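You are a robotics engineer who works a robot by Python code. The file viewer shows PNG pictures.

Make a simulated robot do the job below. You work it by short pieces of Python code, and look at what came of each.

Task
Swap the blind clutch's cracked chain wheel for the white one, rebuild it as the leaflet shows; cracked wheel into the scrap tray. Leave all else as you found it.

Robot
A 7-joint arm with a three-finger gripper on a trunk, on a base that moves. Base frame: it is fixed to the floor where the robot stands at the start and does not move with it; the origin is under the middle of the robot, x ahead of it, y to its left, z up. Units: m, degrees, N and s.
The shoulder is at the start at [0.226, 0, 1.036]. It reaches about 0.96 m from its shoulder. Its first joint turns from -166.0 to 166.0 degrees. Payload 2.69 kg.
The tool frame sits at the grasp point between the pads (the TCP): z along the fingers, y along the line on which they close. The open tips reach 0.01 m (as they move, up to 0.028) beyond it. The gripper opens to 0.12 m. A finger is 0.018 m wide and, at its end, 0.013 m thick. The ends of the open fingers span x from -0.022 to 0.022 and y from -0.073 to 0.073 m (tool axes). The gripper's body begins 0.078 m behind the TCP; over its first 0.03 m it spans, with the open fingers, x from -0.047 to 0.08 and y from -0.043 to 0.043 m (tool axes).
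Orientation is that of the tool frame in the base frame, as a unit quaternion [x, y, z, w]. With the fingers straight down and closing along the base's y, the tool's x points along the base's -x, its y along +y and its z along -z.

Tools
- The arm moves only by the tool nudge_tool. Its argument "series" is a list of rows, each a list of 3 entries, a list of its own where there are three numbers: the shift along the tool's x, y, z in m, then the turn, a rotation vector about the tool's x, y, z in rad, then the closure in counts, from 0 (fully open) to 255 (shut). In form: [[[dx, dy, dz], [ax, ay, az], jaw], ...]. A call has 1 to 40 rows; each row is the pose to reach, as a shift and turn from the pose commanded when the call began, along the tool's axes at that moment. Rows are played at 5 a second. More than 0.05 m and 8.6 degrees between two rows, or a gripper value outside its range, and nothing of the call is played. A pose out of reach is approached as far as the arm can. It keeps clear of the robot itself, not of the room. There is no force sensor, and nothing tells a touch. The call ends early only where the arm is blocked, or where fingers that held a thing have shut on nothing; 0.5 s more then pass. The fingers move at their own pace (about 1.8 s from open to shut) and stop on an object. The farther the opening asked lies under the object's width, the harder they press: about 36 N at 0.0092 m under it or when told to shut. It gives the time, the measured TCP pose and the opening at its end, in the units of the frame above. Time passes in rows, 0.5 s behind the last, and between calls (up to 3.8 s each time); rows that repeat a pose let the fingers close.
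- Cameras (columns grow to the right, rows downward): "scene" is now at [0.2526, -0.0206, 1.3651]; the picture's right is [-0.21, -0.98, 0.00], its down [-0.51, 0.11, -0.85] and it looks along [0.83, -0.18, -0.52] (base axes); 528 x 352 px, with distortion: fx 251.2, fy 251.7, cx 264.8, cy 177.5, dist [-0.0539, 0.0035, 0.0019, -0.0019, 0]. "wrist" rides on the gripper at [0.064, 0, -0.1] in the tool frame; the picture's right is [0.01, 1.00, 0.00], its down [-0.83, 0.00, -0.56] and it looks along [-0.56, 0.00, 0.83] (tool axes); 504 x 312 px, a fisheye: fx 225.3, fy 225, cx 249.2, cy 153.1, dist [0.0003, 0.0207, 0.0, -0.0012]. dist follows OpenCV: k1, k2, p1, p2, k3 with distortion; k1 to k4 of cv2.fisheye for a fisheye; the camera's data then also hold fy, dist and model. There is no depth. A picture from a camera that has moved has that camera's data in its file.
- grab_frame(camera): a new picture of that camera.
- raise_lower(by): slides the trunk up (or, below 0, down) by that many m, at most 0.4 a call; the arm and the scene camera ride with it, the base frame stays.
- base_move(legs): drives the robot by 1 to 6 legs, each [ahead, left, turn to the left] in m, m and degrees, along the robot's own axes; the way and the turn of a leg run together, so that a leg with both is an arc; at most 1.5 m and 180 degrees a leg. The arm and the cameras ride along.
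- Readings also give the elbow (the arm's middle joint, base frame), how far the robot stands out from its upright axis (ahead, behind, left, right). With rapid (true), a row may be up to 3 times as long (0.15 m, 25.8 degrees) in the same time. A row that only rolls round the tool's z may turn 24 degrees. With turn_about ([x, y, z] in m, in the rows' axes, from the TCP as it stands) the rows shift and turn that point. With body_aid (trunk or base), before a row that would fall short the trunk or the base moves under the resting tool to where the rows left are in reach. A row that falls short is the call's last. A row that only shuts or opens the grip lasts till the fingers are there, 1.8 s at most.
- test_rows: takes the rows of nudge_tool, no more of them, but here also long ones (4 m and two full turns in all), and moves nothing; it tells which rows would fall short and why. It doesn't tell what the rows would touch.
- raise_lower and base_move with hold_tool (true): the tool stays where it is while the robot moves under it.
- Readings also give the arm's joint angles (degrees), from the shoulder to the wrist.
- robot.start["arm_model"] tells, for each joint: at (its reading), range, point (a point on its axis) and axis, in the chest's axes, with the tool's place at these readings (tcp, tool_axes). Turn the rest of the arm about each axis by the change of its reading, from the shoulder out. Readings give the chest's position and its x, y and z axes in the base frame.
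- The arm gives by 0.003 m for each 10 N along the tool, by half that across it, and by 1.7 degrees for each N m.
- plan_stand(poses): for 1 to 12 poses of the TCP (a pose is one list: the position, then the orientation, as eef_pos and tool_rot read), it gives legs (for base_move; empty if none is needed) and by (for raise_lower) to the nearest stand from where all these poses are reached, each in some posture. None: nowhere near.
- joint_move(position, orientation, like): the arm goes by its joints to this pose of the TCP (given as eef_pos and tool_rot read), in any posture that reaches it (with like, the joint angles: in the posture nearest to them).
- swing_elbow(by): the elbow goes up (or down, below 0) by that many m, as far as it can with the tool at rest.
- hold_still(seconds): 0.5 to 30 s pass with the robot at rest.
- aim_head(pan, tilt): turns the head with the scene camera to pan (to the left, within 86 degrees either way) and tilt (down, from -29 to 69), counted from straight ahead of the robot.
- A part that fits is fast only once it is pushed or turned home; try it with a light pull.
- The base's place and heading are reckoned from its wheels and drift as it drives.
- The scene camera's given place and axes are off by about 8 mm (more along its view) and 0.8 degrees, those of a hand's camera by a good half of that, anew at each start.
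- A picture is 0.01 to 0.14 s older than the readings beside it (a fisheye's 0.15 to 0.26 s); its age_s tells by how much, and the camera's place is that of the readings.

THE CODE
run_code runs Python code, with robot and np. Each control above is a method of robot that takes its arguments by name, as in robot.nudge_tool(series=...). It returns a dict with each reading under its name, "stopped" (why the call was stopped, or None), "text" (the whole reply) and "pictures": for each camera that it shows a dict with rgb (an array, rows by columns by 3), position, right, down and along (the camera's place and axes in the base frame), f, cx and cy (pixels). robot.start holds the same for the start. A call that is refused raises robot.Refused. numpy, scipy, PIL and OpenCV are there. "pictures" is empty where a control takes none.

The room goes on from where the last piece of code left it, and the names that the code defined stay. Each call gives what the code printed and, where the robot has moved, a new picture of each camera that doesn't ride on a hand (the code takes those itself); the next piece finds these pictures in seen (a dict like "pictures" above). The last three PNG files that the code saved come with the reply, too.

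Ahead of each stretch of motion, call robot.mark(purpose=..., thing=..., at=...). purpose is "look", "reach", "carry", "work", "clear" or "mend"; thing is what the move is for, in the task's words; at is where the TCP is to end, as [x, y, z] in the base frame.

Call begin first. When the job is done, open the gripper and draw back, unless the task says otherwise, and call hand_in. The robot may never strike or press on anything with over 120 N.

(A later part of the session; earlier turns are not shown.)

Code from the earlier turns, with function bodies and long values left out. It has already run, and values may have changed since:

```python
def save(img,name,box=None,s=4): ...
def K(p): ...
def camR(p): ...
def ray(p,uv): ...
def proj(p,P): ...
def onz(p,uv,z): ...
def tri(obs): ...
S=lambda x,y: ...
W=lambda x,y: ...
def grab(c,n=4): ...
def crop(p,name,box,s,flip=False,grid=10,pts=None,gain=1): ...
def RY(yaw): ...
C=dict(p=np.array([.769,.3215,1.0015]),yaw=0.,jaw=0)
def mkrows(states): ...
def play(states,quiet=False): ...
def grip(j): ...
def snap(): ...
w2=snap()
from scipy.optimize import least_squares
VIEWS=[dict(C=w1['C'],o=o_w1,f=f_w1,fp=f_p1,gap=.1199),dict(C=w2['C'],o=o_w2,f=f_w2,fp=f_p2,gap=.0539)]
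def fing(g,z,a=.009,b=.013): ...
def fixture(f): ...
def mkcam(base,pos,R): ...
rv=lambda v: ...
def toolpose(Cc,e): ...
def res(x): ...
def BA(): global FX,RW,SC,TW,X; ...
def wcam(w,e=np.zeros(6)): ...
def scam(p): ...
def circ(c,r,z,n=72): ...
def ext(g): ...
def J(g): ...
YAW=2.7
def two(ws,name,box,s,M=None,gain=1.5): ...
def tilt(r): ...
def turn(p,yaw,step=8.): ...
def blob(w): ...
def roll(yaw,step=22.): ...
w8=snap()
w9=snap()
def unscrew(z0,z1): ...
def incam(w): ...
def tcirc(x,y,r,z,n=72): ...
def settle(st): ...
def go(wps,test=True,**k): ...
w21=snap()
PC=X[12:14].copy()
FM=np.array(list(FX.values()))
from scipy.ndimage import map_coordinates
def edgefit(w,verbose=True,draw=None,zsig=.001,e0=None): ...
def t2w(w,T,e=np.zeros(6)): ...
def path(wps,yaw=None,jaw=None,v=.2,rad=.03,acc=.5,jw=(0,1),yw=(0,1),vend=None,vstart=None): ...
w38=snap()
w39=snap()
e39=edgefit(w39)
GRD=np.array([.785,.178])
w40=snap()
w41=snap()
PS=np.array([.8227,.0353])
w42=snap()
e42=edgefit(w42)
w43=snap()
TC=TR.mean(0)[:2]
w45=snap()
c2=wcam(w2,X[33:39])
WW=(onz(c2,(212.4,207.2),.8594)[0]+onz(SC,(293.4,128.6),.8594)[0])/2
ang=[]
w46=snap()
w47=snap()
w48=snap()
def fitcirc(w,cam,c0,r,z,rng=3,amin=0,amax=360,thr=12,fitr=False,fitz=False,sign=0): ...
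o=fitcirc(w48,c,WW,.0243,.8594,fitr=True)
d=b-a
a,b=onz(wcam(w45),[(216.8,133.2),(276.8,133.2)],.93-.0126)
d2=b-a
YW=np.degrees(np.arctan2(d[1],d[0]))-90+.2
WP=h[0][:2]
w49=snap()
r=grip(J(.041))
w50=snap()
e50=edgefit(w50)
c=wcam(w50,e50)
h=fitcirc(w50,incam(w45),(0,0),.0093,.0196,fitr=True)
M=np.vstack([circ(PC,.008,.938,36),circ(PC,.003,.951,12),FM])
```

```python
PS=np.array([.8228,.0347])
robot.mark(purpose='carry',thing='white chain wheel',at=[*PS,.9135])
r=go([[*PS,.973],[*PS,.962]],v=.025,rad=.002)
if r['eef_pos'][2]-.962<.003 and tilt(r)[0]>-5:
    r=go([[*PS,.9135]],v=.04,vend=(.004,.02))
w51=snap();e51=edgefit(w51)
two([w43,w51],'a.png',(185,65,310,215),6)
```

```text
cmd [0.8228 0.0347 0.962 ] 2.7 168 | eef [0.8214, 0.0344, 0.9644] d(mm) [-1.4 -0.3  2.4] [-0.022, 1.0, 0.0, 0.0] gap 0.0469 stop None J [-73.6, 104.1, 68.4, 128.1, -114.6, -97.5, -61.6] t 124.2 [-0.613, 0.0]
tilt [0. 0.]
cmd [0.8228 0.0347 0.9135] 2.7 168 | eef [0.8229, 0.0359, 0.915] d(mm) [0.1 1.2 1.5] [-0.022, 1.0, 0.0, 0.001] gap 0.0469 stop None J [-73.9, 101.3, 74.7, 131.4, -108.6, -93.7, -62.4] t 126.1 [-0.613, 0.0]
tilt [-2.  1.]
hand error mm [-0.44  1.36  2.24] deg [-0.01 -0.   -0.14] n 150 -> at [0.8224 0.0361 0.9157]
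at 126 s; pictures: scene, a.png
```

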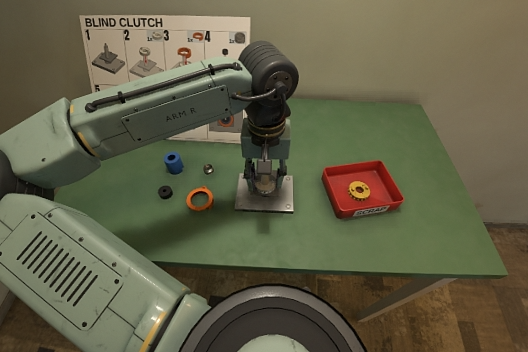

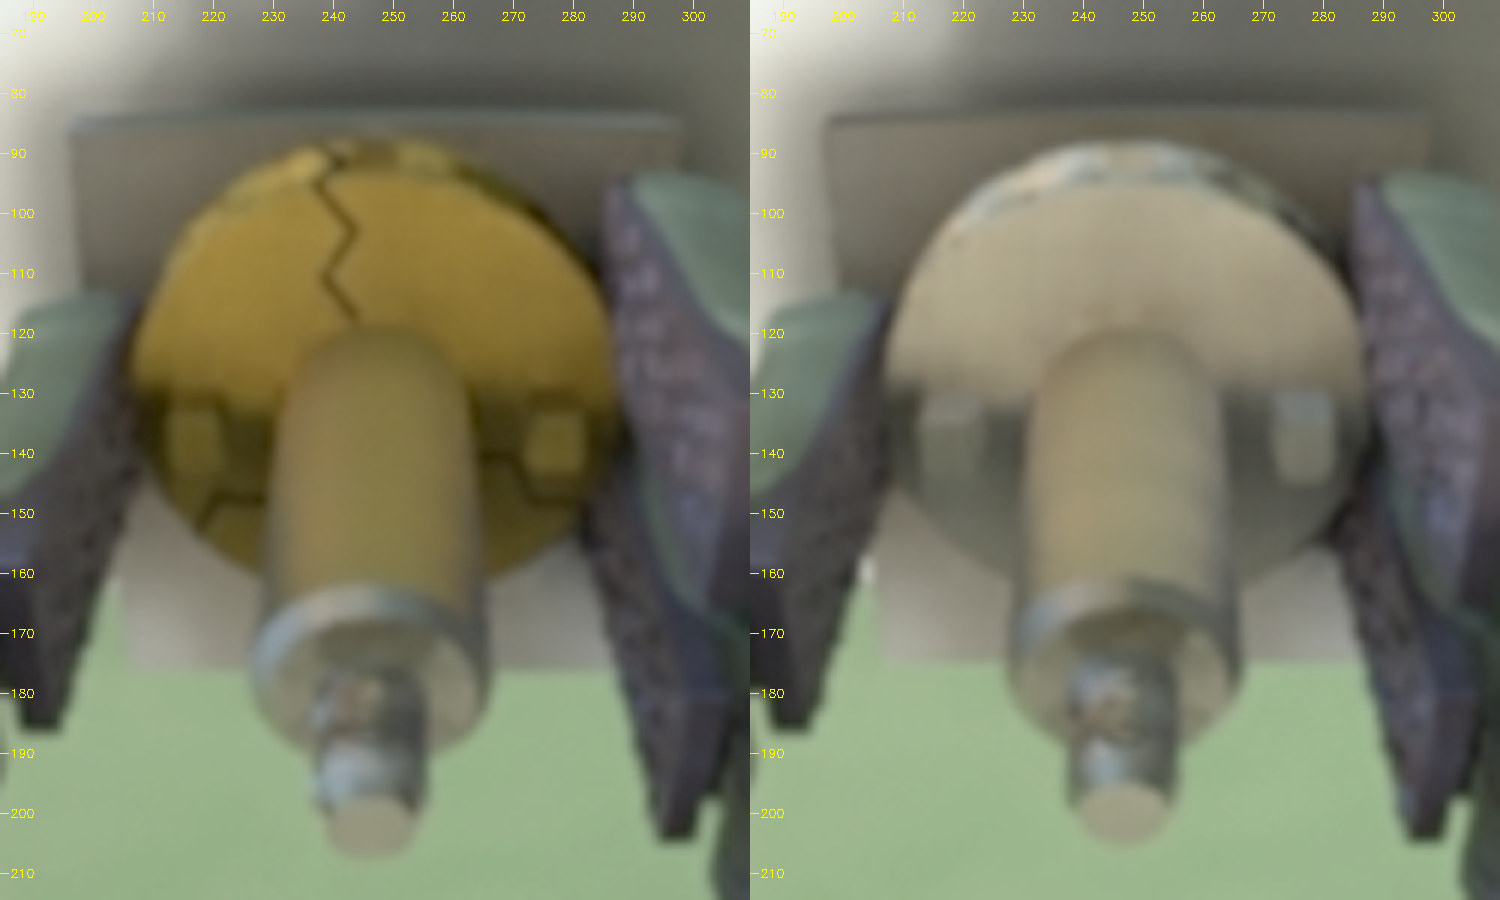

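```python
robot.mark(purpose='clear',thing='white chain wheel',at=[*PS,.9145])
r=play([(np.array([*PS,.9145]),YAW,J(.062))]);w52=snap();e52=edgefit(w52)
print('wheel',fitcirc(w52,wcam(w52,e52),PC,.0242,.895,amin=40,amax=320,fitz=True),'old',fitcirc(w42,wcam(w42,e42),PC,.0242,.895,amin=40,amax=320,fitz=True))
robot.mark(purpose='reach',thing='orange guard',at=[*GRD,.8805])
go([[*PS,1.01],[*GRD,1.01],[*GRD,.8805]],jaw=J(.072),rad=[(.022,.04),.07],vend=(.015,.05))
w53=snap();p53=grab('scene');IC=incam(w53)
for w in(w38,w40,w41,w53):print(fitcirc(w,IC,(0,0),.0205,.017,fitz=True),fitcirc(w,IC,(0,0),.0293,.017,fitz=True))
two([w40,w53],'a.png',(185,75,310,195),6)
two([w42,w52],'b.png',(185,65,310,215),6)
```

```text
cmd [0.8228 0.0347 0.9145] 2.7 123 | eef [0.8216, 0.0355, 0.9163] d(mm) [-1.2  0.8  1.8] [-0.022, 1.0, 0.001, 0.001] gap 0.062 stop None J [-73.9, 101.3, 74.6, 131.6, -108.6, -93.8, -62.5] t 126.9 [-0.613, 0.0]
hand error mm [-1.46  1.68  0.08] deg [-0.02 -0.01 -0.18] n 161 -> at [0.8213 0.0364 0.9146]
wheel (array([0.8223, 0.0369, 0.0242, 0.8955]), 83) old (array([0.822 , 0.0362, 0.0242, 0.8952]), 87)
cmd [0.785  0.178  0.8805] 2.7 102 | eef [0.7873, 0.1774, 0.8807] d(mm) [ 2.3 -0.6  0.2] [-0.022, 1.0, 0.001, 0.0] gap 0.0721 stop None J [-96.9, 96.8, 78.8, 131.4, -102.4, -93.9, -38.3] t 129.7 [-0.613, 0.0]
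tilt [1. 0.]
(array([-0.0004,  0.    ,  0.0205,  0.016 ]), 92) (array([-0.0006,  0.0001,  0.0293,  0.0171]), 100)
(array([-0.0008,  0.0001,  0.0205,  0.0165]), 117) (array([-0.0008,  0.0001,  0.0293,  0.017 ]), 112)
(array([-0.0007,  0.0003,  0.0205,  0.017 ]), 120) (array([-0.0007,  0.0004,  0.0293,  0.0172]), 118)
(array([0.0011, 0.0008, 0.0205, 0.0206]), 117) (array([0.0012, 0.0009, 0.0293, 0.0207]), 116)
at 130 s; pictures: scene, a.png, b.png
```

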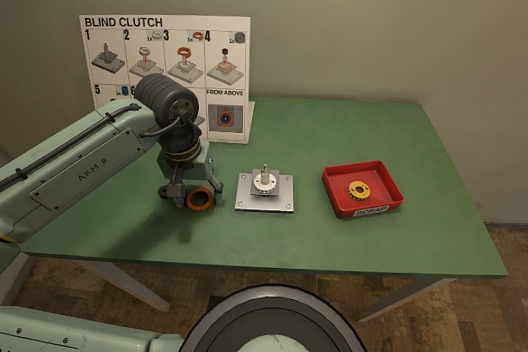

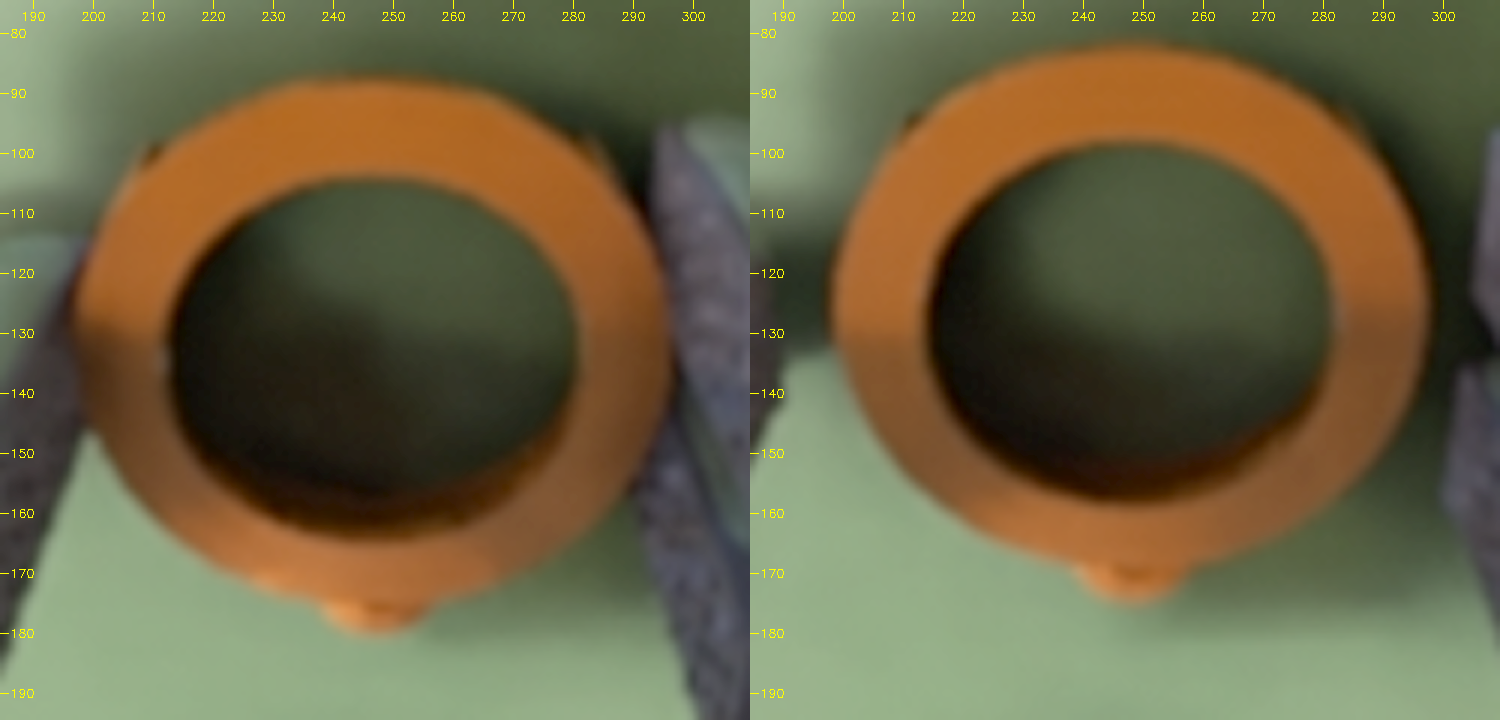

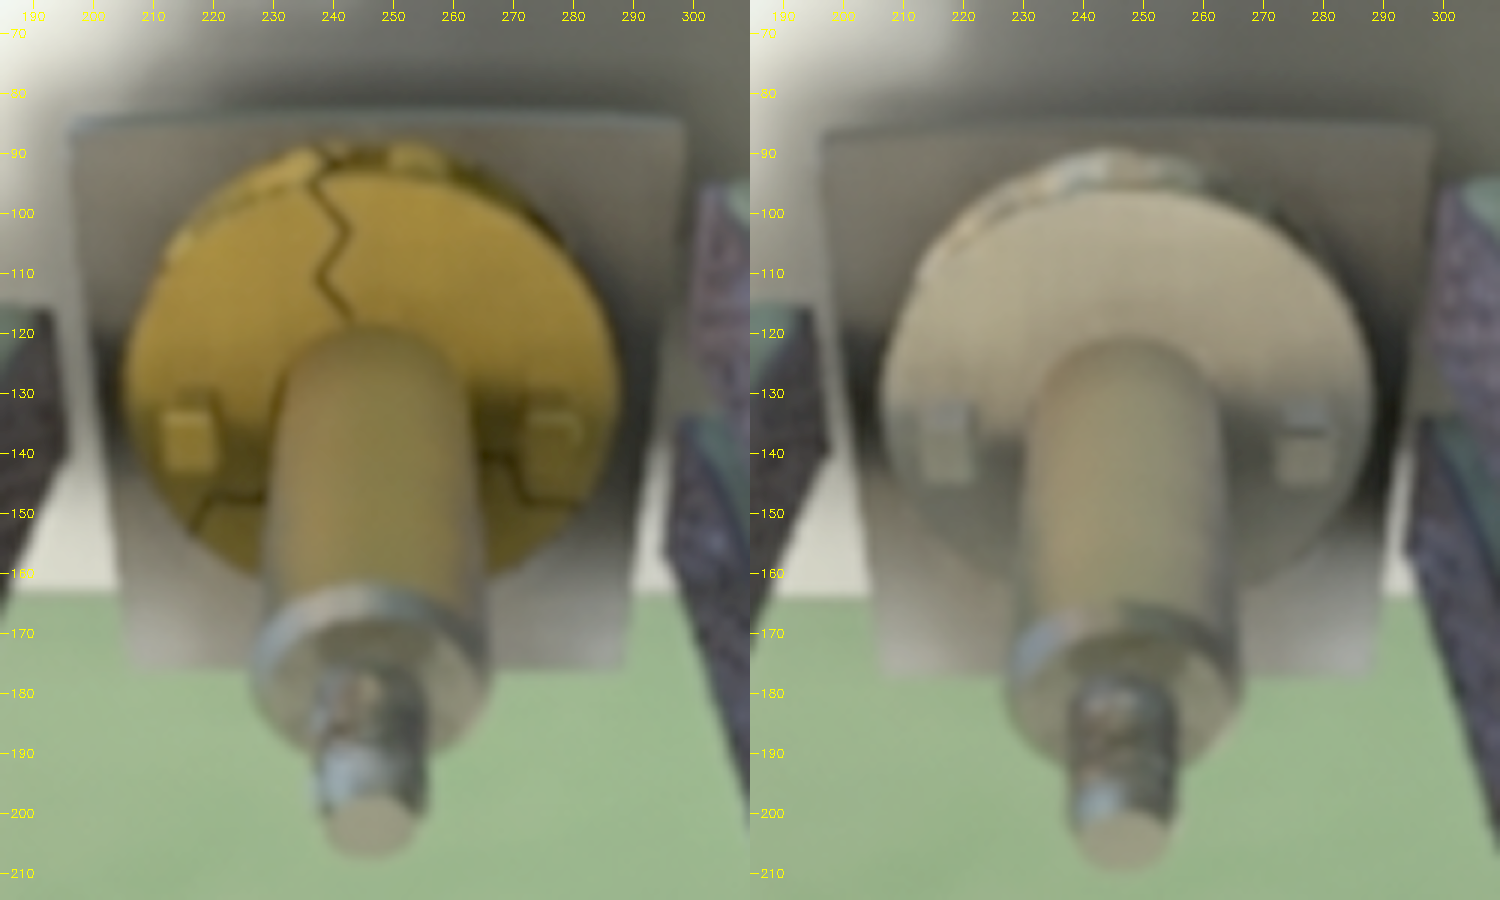

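```python
def tshift(d): return C['p']+RY(C['yaw'])@np.array(d)
Q=tshift([.0016,.0006,.0028])
r=play([(Q,YAW,J(.068)),(Q,YAW,J(.050))]);print(tilt(r))
w54=snap();print(fitcirc(w54,IC,(0,0),.0205,.017,fitz=True),fitcirc(w54,IC,(0,0),.0293,.017,fitz=True))
two([w40,w54],'a.png',(185,75,310,195),6)
# the pin and the lug, from the turned views
c8=wcam(w8,X[47:53]);c9=mkcam(w9,*(lambda P,R:(P+R@TW,R@RW))(*toolpose(VIEWS[4]['C'],X[54:60])));c21=wcam(w21,X[61:67])
PIN=tri([(c8,(206.3,88.7)),(c9,(218,69.2)),(c21,(11.5,197))]);print(PIN,np.degrees(np.arctan2(*(PIN[0][:2]-PC)[::-1])),np.linalg.norm(PIN[0][:2]-PC))
crop(w9,'b.png',(200,52,236,86),24);
```

```text
cmd [0.7834 0.1785 0.8777] 2.7 149 | eef [0.7833, 0.1769, 0.8765] d(mm) [-0.1 -1.6 -1.2] [-0.022, 1.0, 0.0, 0.0] gap 0.0573 stop None J [-97.3, 96.4, 79.2, 131.9, -101.9, -93.7, -38.3] t 130.9 [-0.613, 0.0]
[0. 0.]
(array([-0.0003,  0.0001,  0.0205,  0.0142]), 120) (array([-0.0002,  0.0001,  0.0293,  0.0143]), 115)
(array([0.8576, 0.0379, 0.8894]), [array([-0.1,  0.1]), array([-0.3, -0.2]), array([-0.2, -0.3])]) 2.1634950607320547 0.035617136459650874
at 131 s; pictures: scene, a.png, b.png
```

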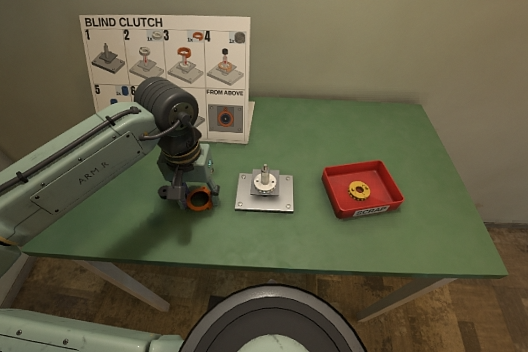

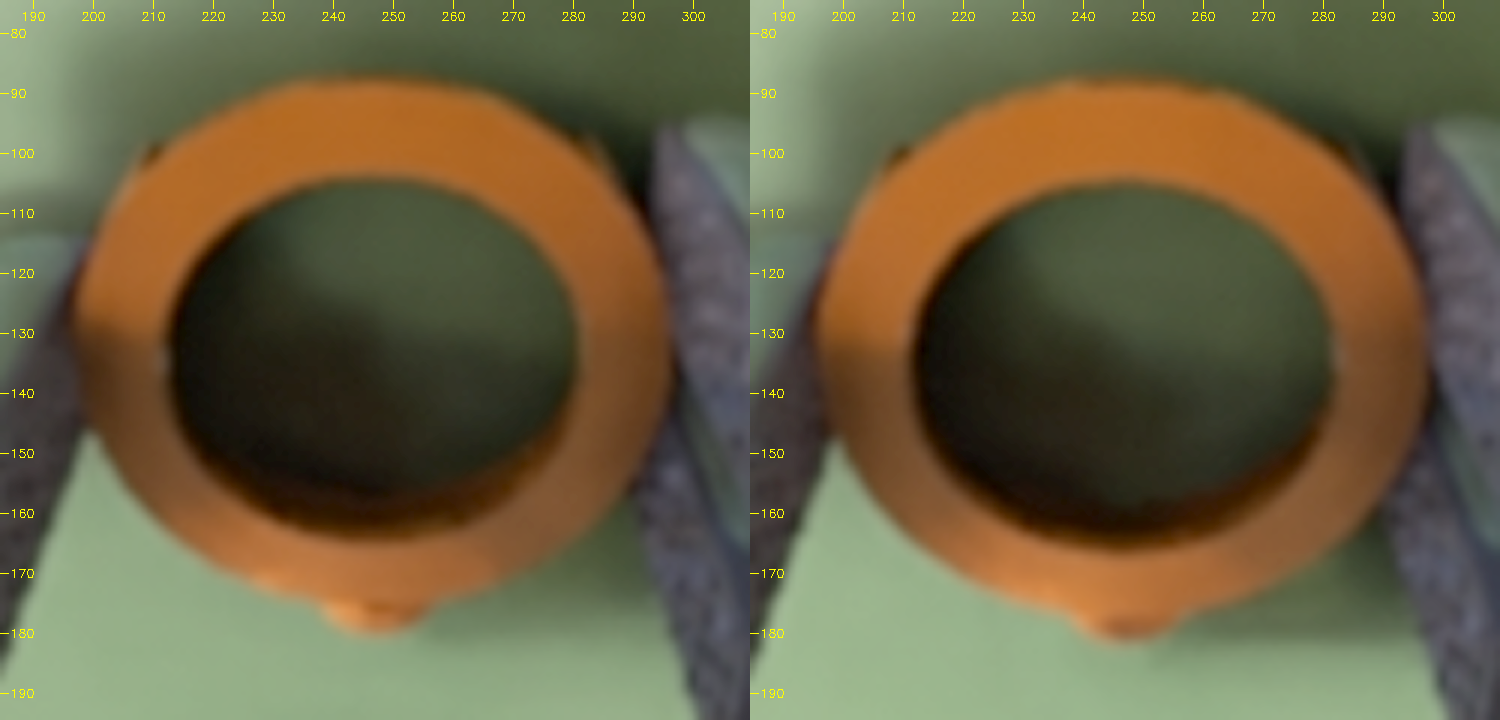

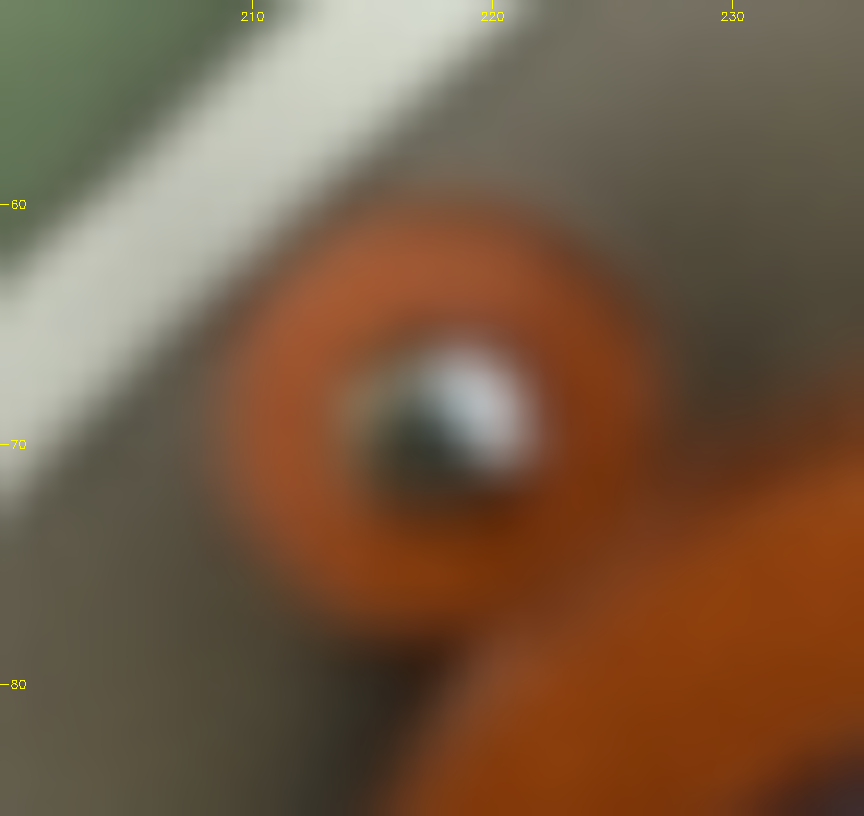

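```python
PS=np.array([.8226,.0351])
robot.mark(purpose='carry',thing='orange guard',at=[*PS,.931])
go([[*C['p'][:2],1.012],[*PS,1.012],[*PS,.931]],rad=[.07,(.04,.02)],vend=(.012,.04))
w55=snap();e55=edgefit(w55)
h=fitcirc(w55,IC,(0,0),.0205,.0142,fitz=True,amin=-140,amax=140);print(h,fitcirc(w55,IC,(0,0),.0293,.0142,fitz=True,amin=-140,amax=140))
print('guard at',t2w(w55,[[*h[0][:2],.030]],e55),'post',PC,'was',t2w(w39,[[-.0007,.0001,.033]],e39))
two([w39,w55],'a.png',(185,65,310,215),6)
```

```text
cmd [0.8226 0.0351 0.931 ] 2.7 149 | eef [0.8231, 0.0325, 0.9291] d(mm) [ 0.5 -2.6 -1.9] [-0.022, 1.0, 0.001, 0.001] gap 0.0573 stop None J [-74.5, 106.1, 74.2, 130.4, -112.3, -91.1, -61.1] t 133.8 [-0.613, 0.0]
tilt [0. 0.]
hand error mm [ 2.02 -0.88 -0.48] deg [-0.02  0.01 -0.03] n 121 -> at [0.8246 0.0342 0.9305]
(array([-0.0002, -0.    ,  0.0205,  0.014 ]), 90) (array([-0.0002,  0.0001,  0.0293,  0.0147]), 84)
guard at [[0.8248 0.0342 0.9005]] post [0.822  0.0366] was [[0.8222 0.0367 0.8881]]
at 134 s; pictures: scene, a.png
```

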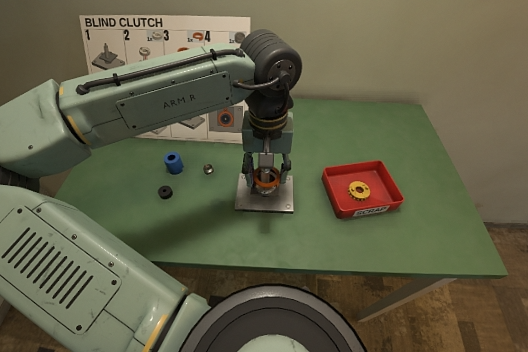

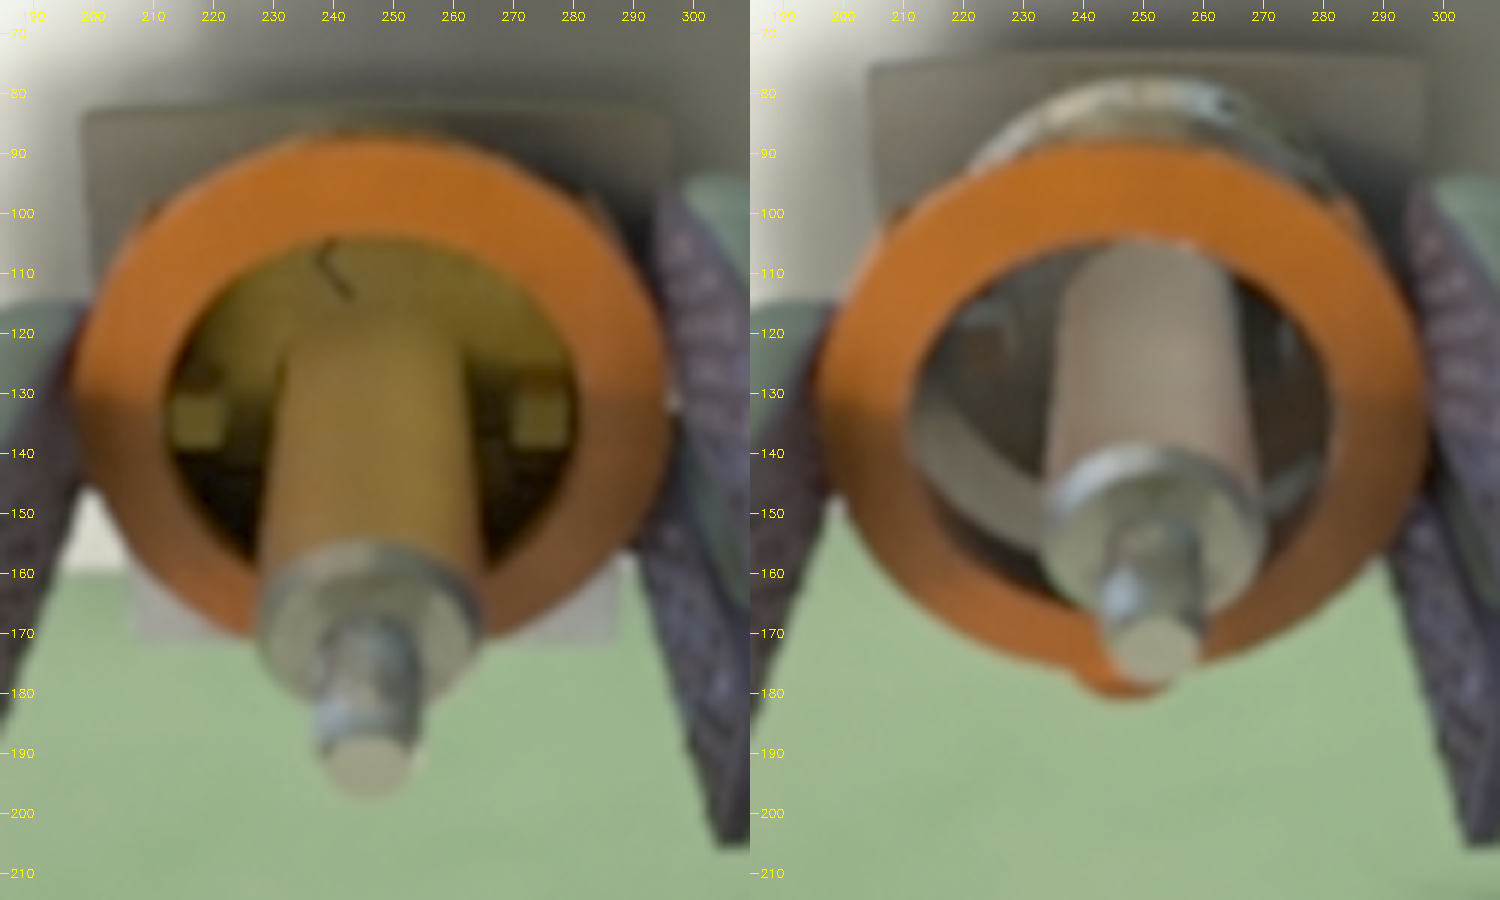

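```python
def where(w,off,zsig=.0015):
    e=edgefit(w,zsig=zsig);p=t2w(w,[off],e)[0];print('part at',p,'off mm',np.round((p[:2]-PC)*1e3,2));return p,e
Q=C['p']+[-.0024,.0023,-.003]
go([Q],v=.015)
w56=snap();p,e56=where(w56,[-.0003,.0001,.030])
two([w39,w56],'a.png',(185,65,310,215),6)
```

```text
cmd [0.8202 0.0374 0.928 ] 2.7 149 | eef [0.8216, 0.035, 0.9291] d(mm) [ 1.4 -2.4  1.1] [-0.022, 1.0, 0.0, 0.0] gap 0.0573 stop None J [-75.3, 105.8, 74.1, 130.9, -112.1, -91.2, -60.8] t 134.5 [-0.613, 0.0]
tilt [0. 0.]
hand error mm [ 0.66 -1.72  0.51] deg [-0.02 -0.01 -0.19] n 125 -> at [0.8209 0.0357 0.9285]
part at [0.8212 0.0358 0.8985] off mm [-0.87 -0.82]
at 135 s; pictures: scene, a.png
```

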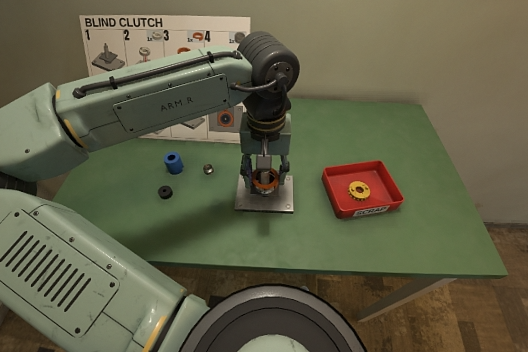

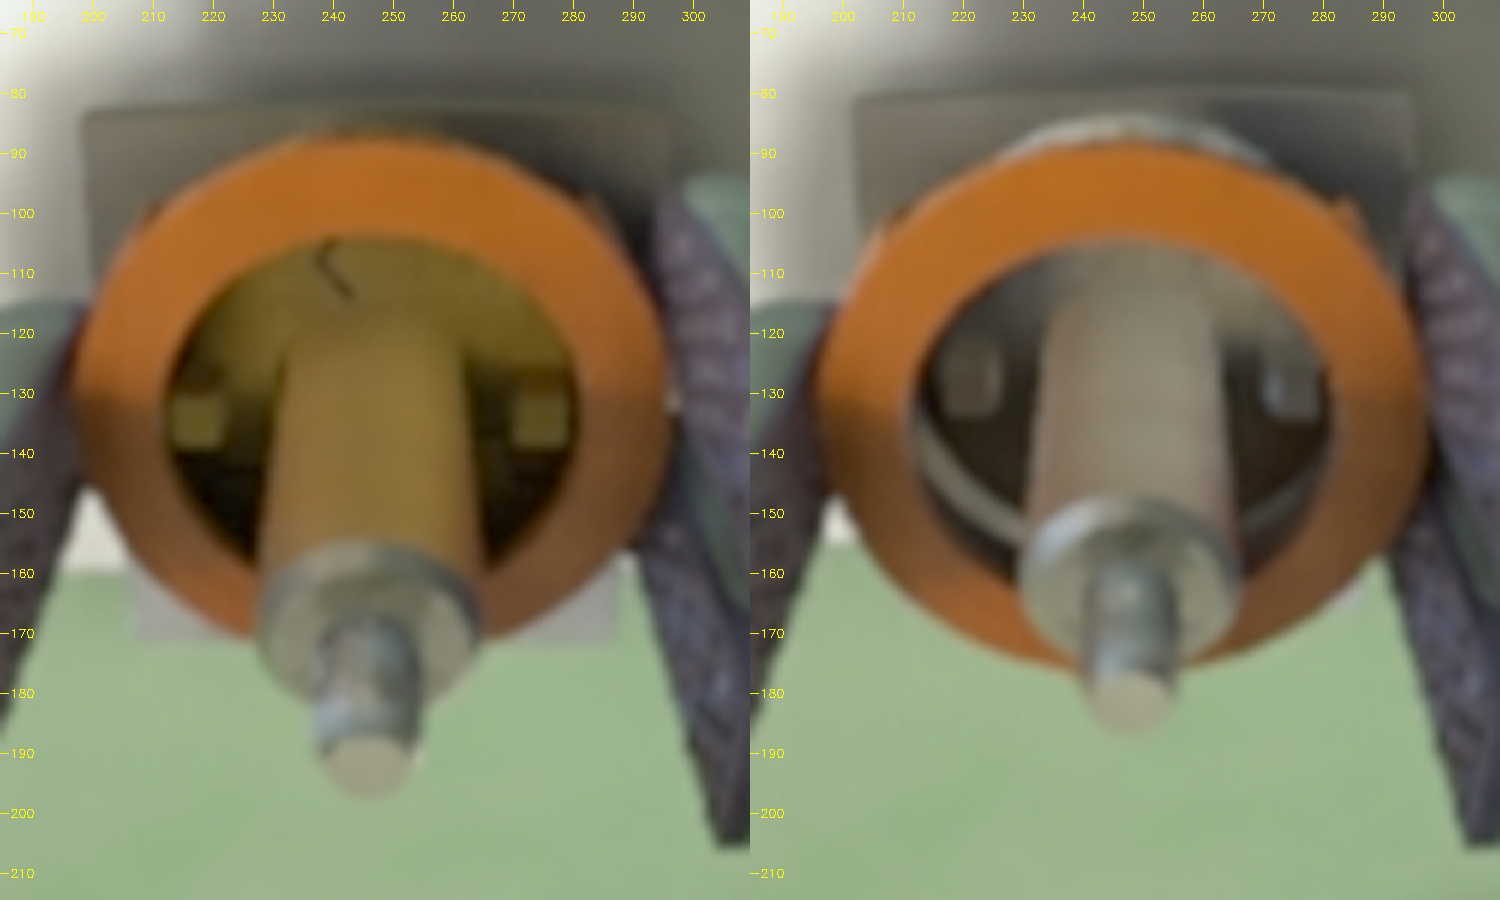

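```python
Q=C['p']+[.0007,.0009,0]
go([[*Q[:2],.9265],[*Q[:2],.9215]],v=.015,rad=.001)
w57=snap();p,e57=where(w57,[-.0003,.0001,.030])
two([w39,w57],'a.png',(185,65,310,215),6)
```

```text
cmd [0.8209 0.0383 0.9215] 2.7 149 | eef [0.8217, 0.0373, 0.9253] d(mm) [ 0.8 -1.   3.8] [-0.023, 1.0, -0.003, 0.0] gap 0.0573 stop None J [-75.5, 105.2, 74.6, 131.0, -111.5, -90.9, -60.4] t 135.4 [-0.613, 0.0]
tilt [-5. -1.]
hand error mm [ 0.99 -0.21  2.64] deg [-0.04  0.   -0.39] n 127 -> at [0.8219 0.0381 0.9241]
part at [0.8222 0.0382 0.8941] off mm [0.15 1.59]
at 135 s; pictures: scene, a.png
```

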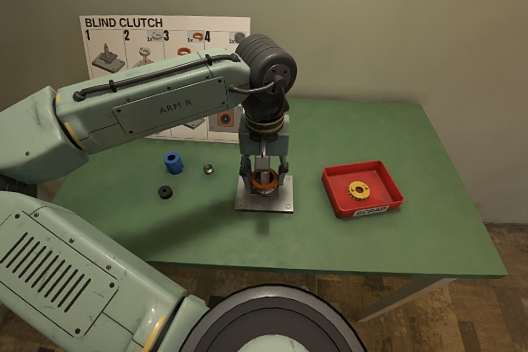

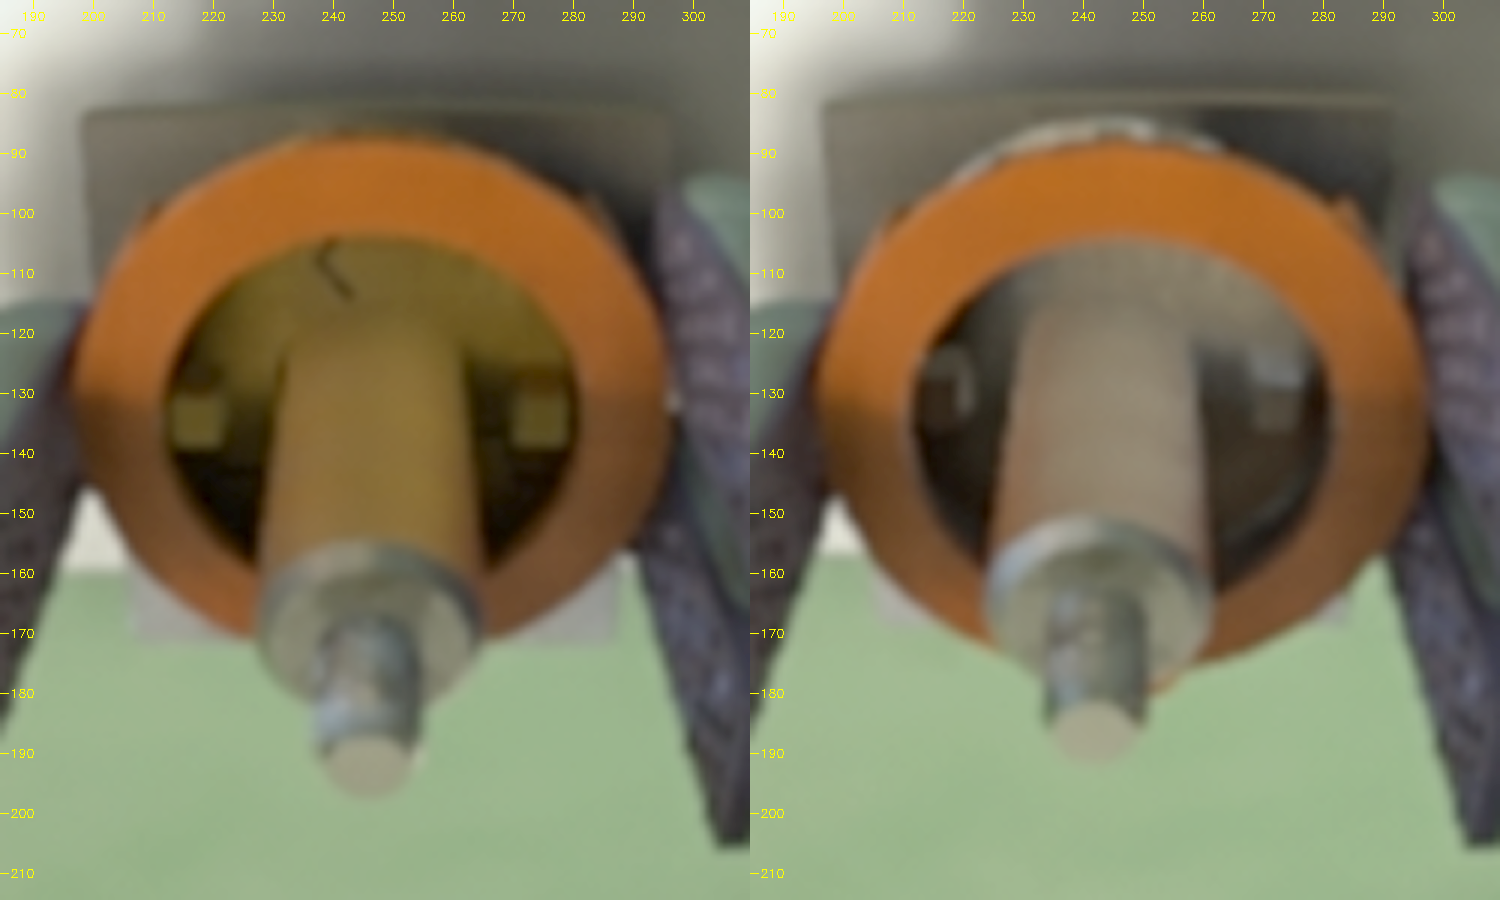

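```python
robot.mark(purpose='mend',thing='orange guard',at=[.8209,.0369,.9225])
j=C['jaw']
r=play([(np.array([.8209,.0376,.9245]),YAW+.2,j),(np.array([.8209,.0369,.9245]),YAW+.2,j),(np.array([.8209,.0369,.9235]),YAW+.2,j),(np.array([.8209,.0369,.9225]),YAW+.2,j)]);print(tilt(r))
w58=snap();p,e58=where(w58,[-.0003,.0001,.030])
two([w39,w58],'a.png',(185,65,310,215),6)
```

```text
cmd [0.8209 0.0369 0.9225] 2.9 149 | eef [0.8216, 0.0374, 0.9252] d(mm) [0.7 0.5 2.7] [-0.023, 1.0, -0.001, 0.001] gap 0.0573 stop None J [-75.6, 106.0, 74.8, 130.9, -111.9, -90.4, -60.3] t 136.6 [-0.613, 0.0]
[-5. -1.]
hand error mm [0.41 1.6  1.85] deg [-0.03 -0.03 -0.09] n 126 -> at [0.8213 0.0385 0.9244]
part at [0.8216 0.0386 0.8944] off mm [-0.41  2.  ]
at 137 s; pictures: scene, a.png
```

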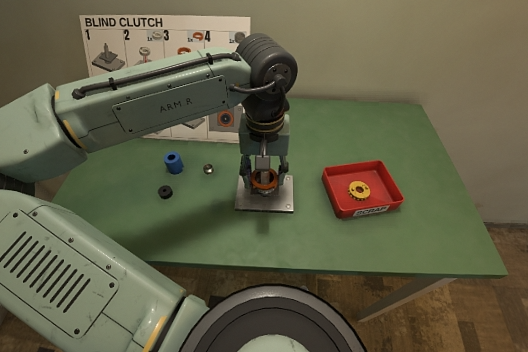

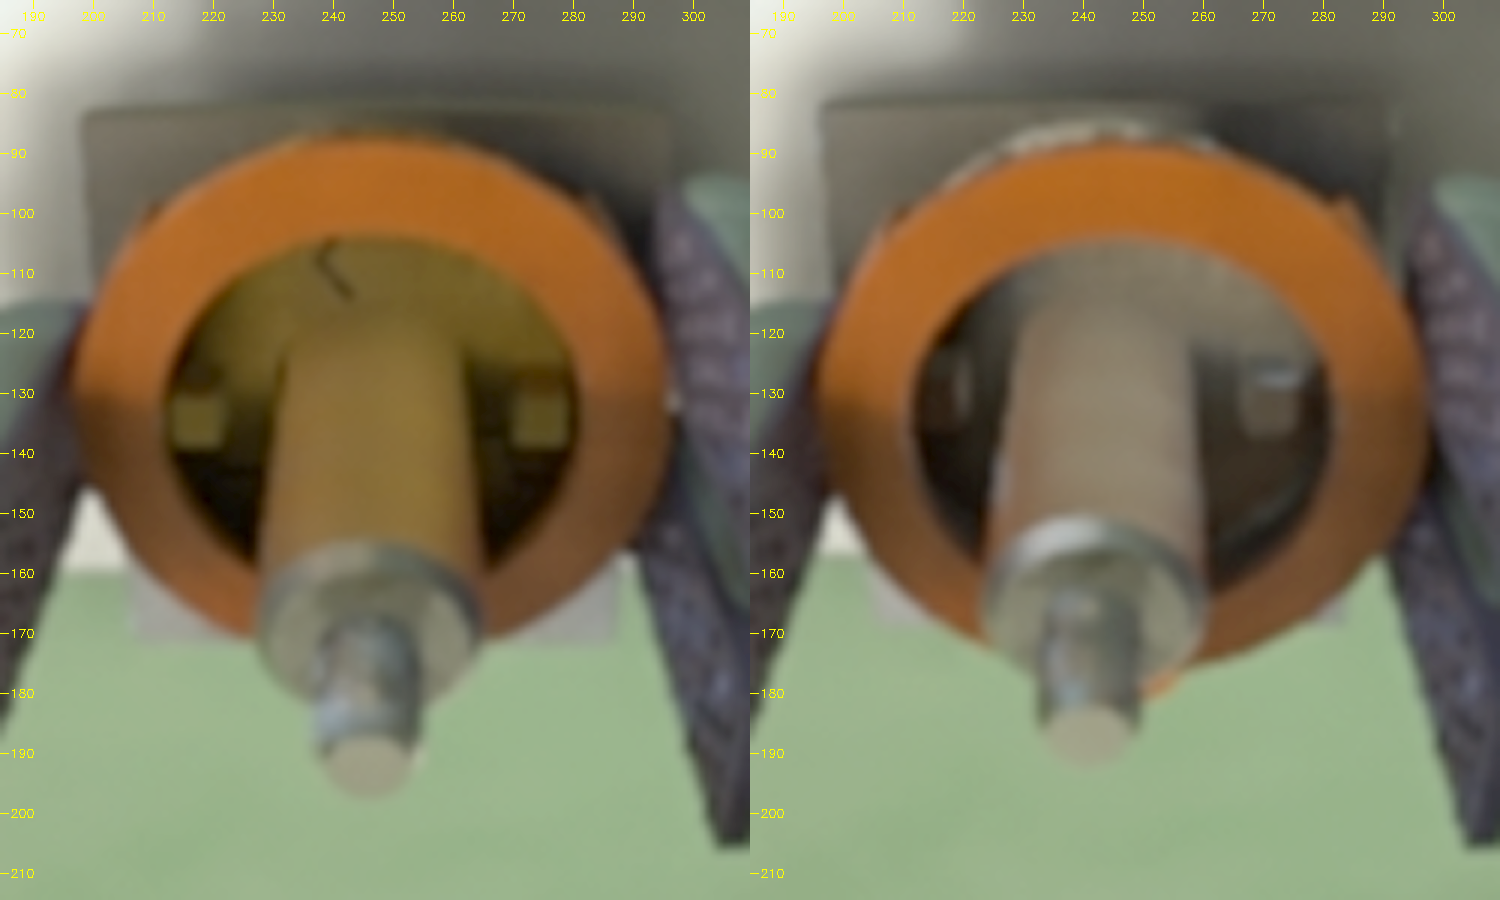

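```python
robot.mark(purpose='mend',thing='orange guard',at=[.8213,.0349,.9222])
r=play([(C['p']+np.array([.0004,-.002,-.0003])*k/4,C['yaw'],j) for k in range(1,5)]);print(tilt(r))
w59=snap();p,e59=where(w59,[-.0003,.0001,.030])
two([w39,w59],'a.png',(185,65,310,215),6)
```

```text
cmd [0.8213 0.0349 0.9222] 2.9 149 | eef [0.8214, 0.0354, 0.9251] d(mm) [0.1 0.5 2.9] [-0.024, 1.0, 0.0, 0.001] gap 0.0569 stop None J [-75.4, 106.1, 74.9, 131.1, -111.8, -90.3, -60.8] t 137.7 [-0.613, 0.0]
[-6.  1.]
hand error mm [-0.01  1.9   1.4 ] deg [-0.01 -0.02 -0.27] n 128 -> at [0.8213 0.0368 0.9236]
part at [0.8216 0.0369 0.8936] off mm [-0.43  0.32]
at 138 s; pictures: scene, a.png
```

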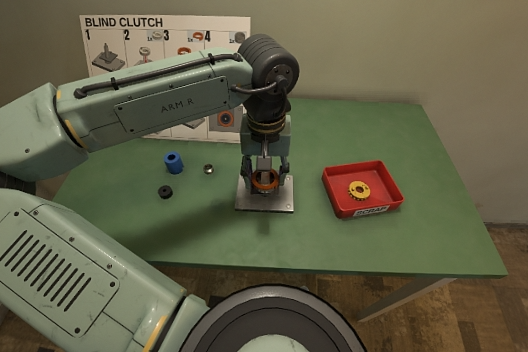

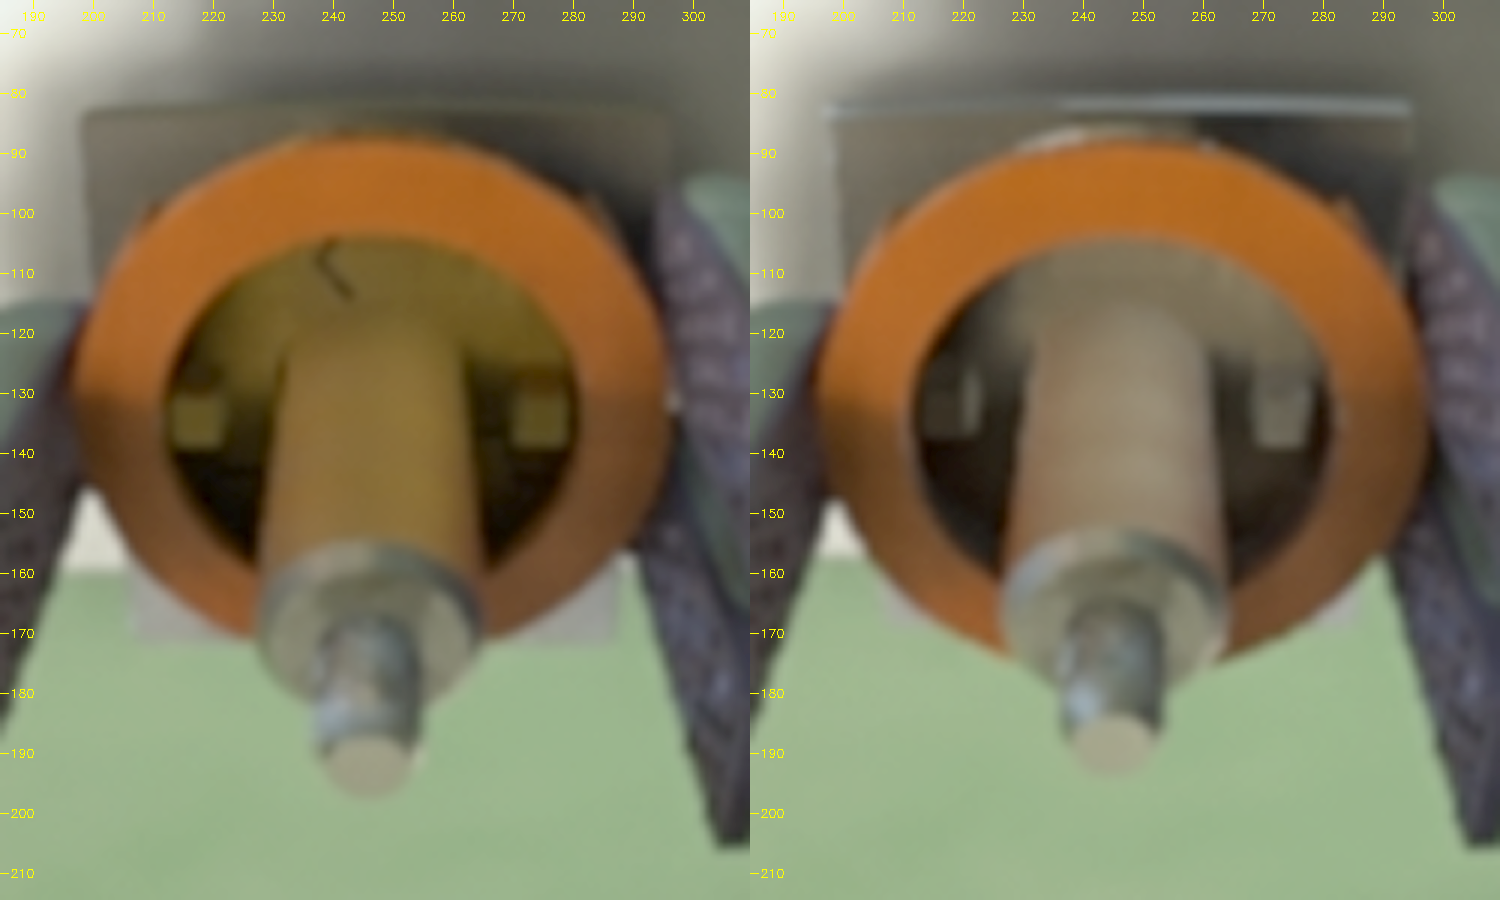

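```python
for w in(w55,w57,w58,w59):print(fitcirc(w,IC,(0,0),.0205,.0142,fitz=True,amin=-140,amax=140),fitcirc(w,IC,(0,0),.0293,.0142,fitz=True,amin=-140,amax=140))
two([w56,w58,w59],'a.png',(205,105,290,190),6,gain=2.2)
p59=grab('scene');crop(p59,'b.png',(235,150,295,205),16,gain=1.6)
crop(w21,'c.png',(0,175,45,210),24,flip=True,pts=proj(c21,[[*PIN[0][:2],z] for z in np.arange(.8826,.897,.002)]));
```

```text
(array([-0.0002, -0.    ,  0.0205,  0.014 ]), 90) (array([-0.0002,  0.0001,  0.0293,  0.0147]), 84)
(array([-0.0002,  0.0002,  0.0205,  0.0144]), 93) (array([0.0002, 0.0001, 0.0293, 0.0143]), 82)
(array([-0.0006,  0.0001,  0.0205,  0.0156]), 93) (array([0.0001, 0.0002, 0.0293, 0.0144]), 82)
(array([0.0002, 0.0002, 0.0205, 0.0138]), 92) (array([0.    , 0.0001, 0.0293, 0.0143]), 89)
at 138 s; pictures: a.png, b.png, c.png
```

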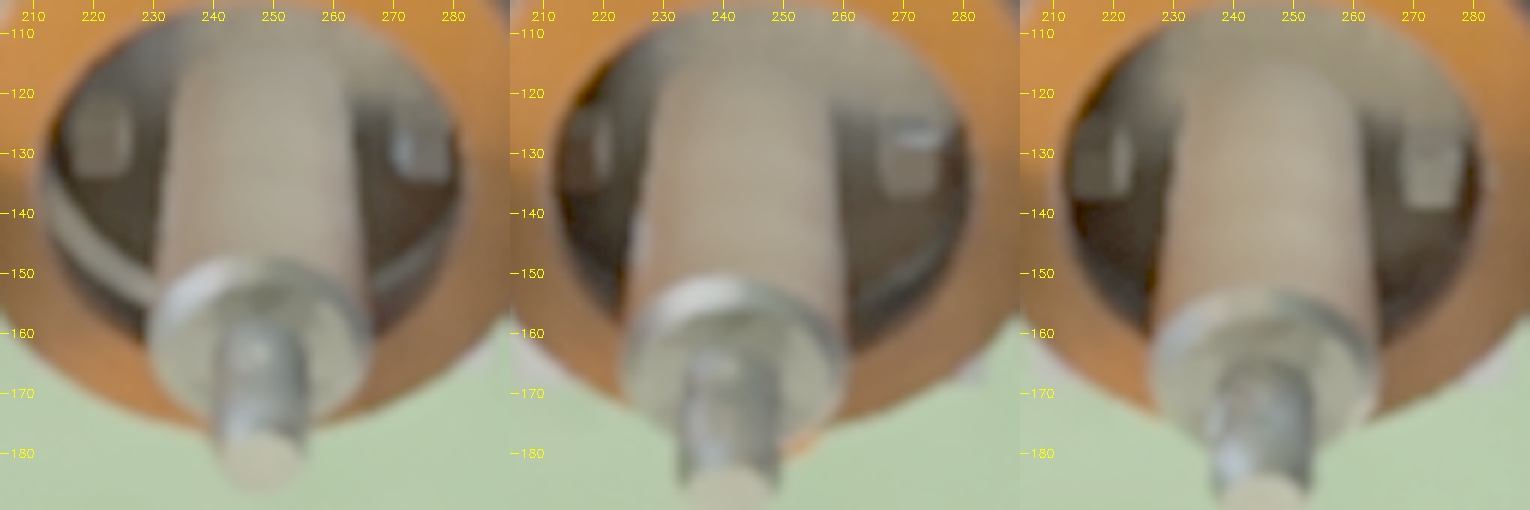

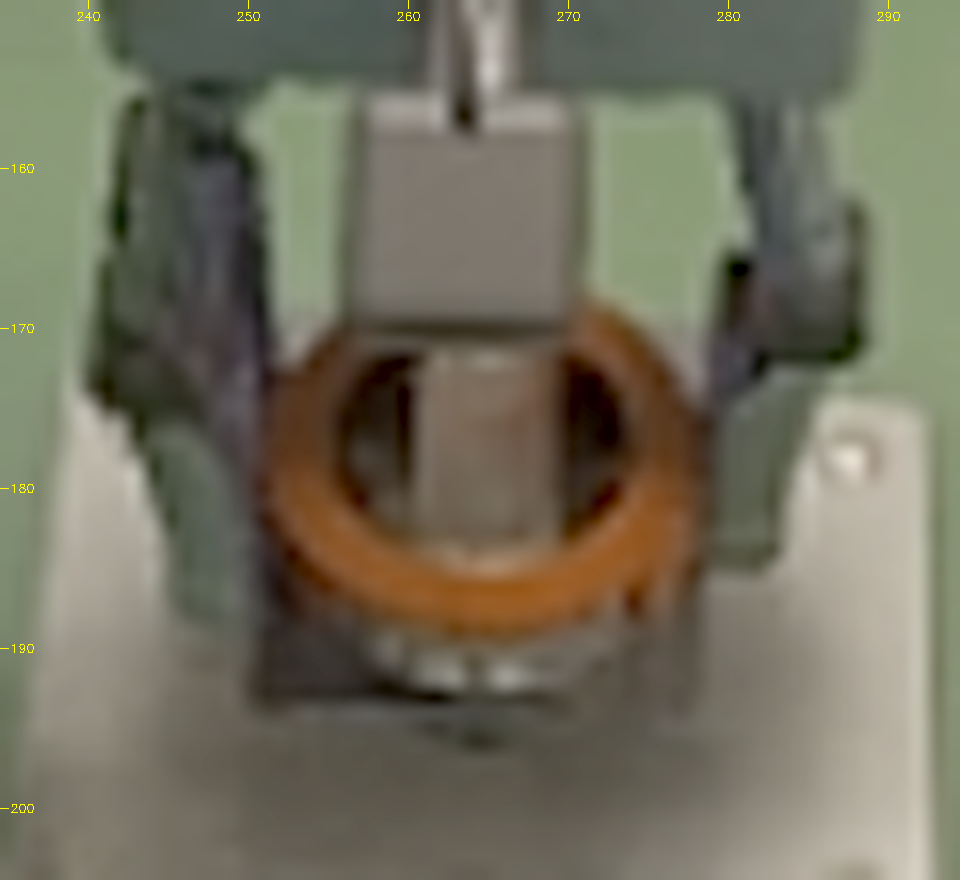

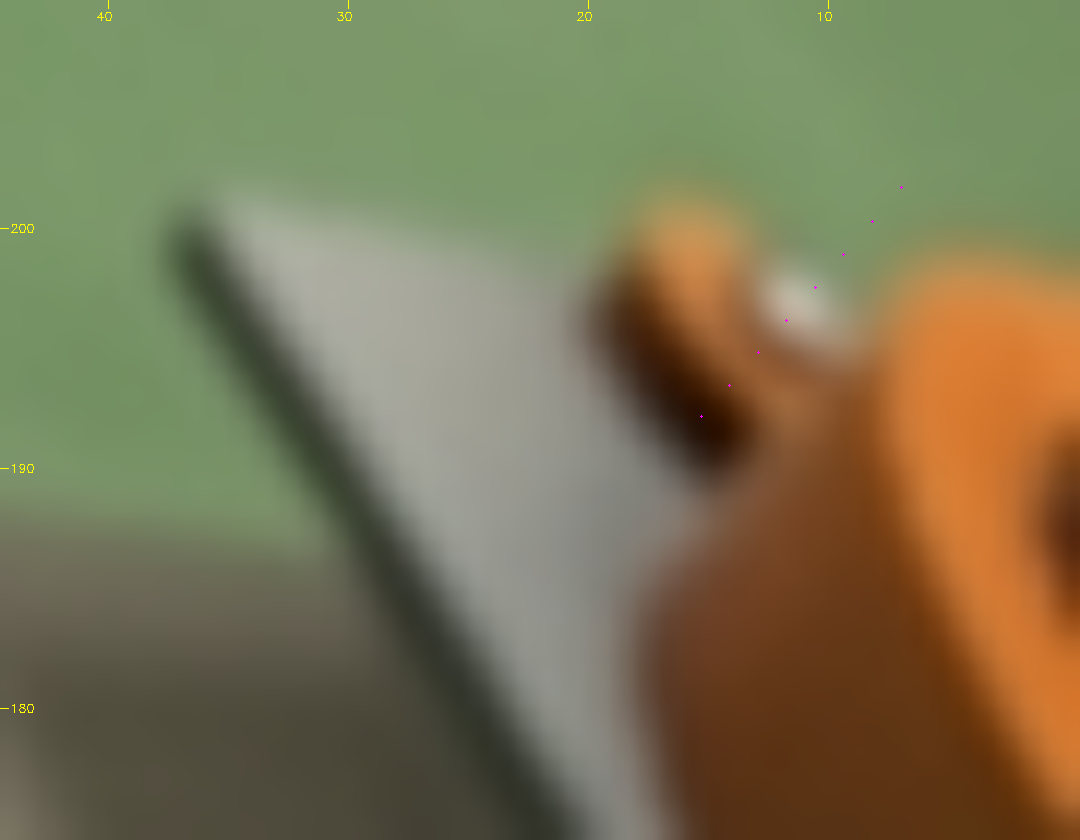

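```python
robot.mark(purpose='mend',thing='orange guard',at=[.8223,.0343,.9225])
p0_=C['p'].copy()
r=play([(p0_+np.array(d),C['yaw'],j) for d in([.0004,-.0002,.0015],[.0008,-.0005,.0015],[.001,-.0006,.0003])]);print(tilt(r))
w60=snap();p,e60=where(w60,[0,.0001,.030])
two([w59,w60],'a.png',(185,65,310,215),6,gain=1.8)
```

```text
cmd [0.8223 0.0343 0.9225] 2.9 149 | eef [0.8211, 0.0338, 0.9232] d(mm) [-1.2 -0.5  0.7] [-0.023, 1.0, 0.001, -0.002] gap 0.0569 stop None J [-74.9, 106.2, 75.1, 131.0, -111.9, -90.4, -61.0] t 138.5 [-0.613, 0.0]
[2. 0.]
hand error mm [-1.45  1.2   0.97] deg [-0.03 -0.02  0.1 ] n 117 -> at [0.8208 0.0355 0.9235]
part at [0.8209 0.0356 0.8935] off mm [-1.17 -1.02]
at 139 s; pictures: scene, a.png
```

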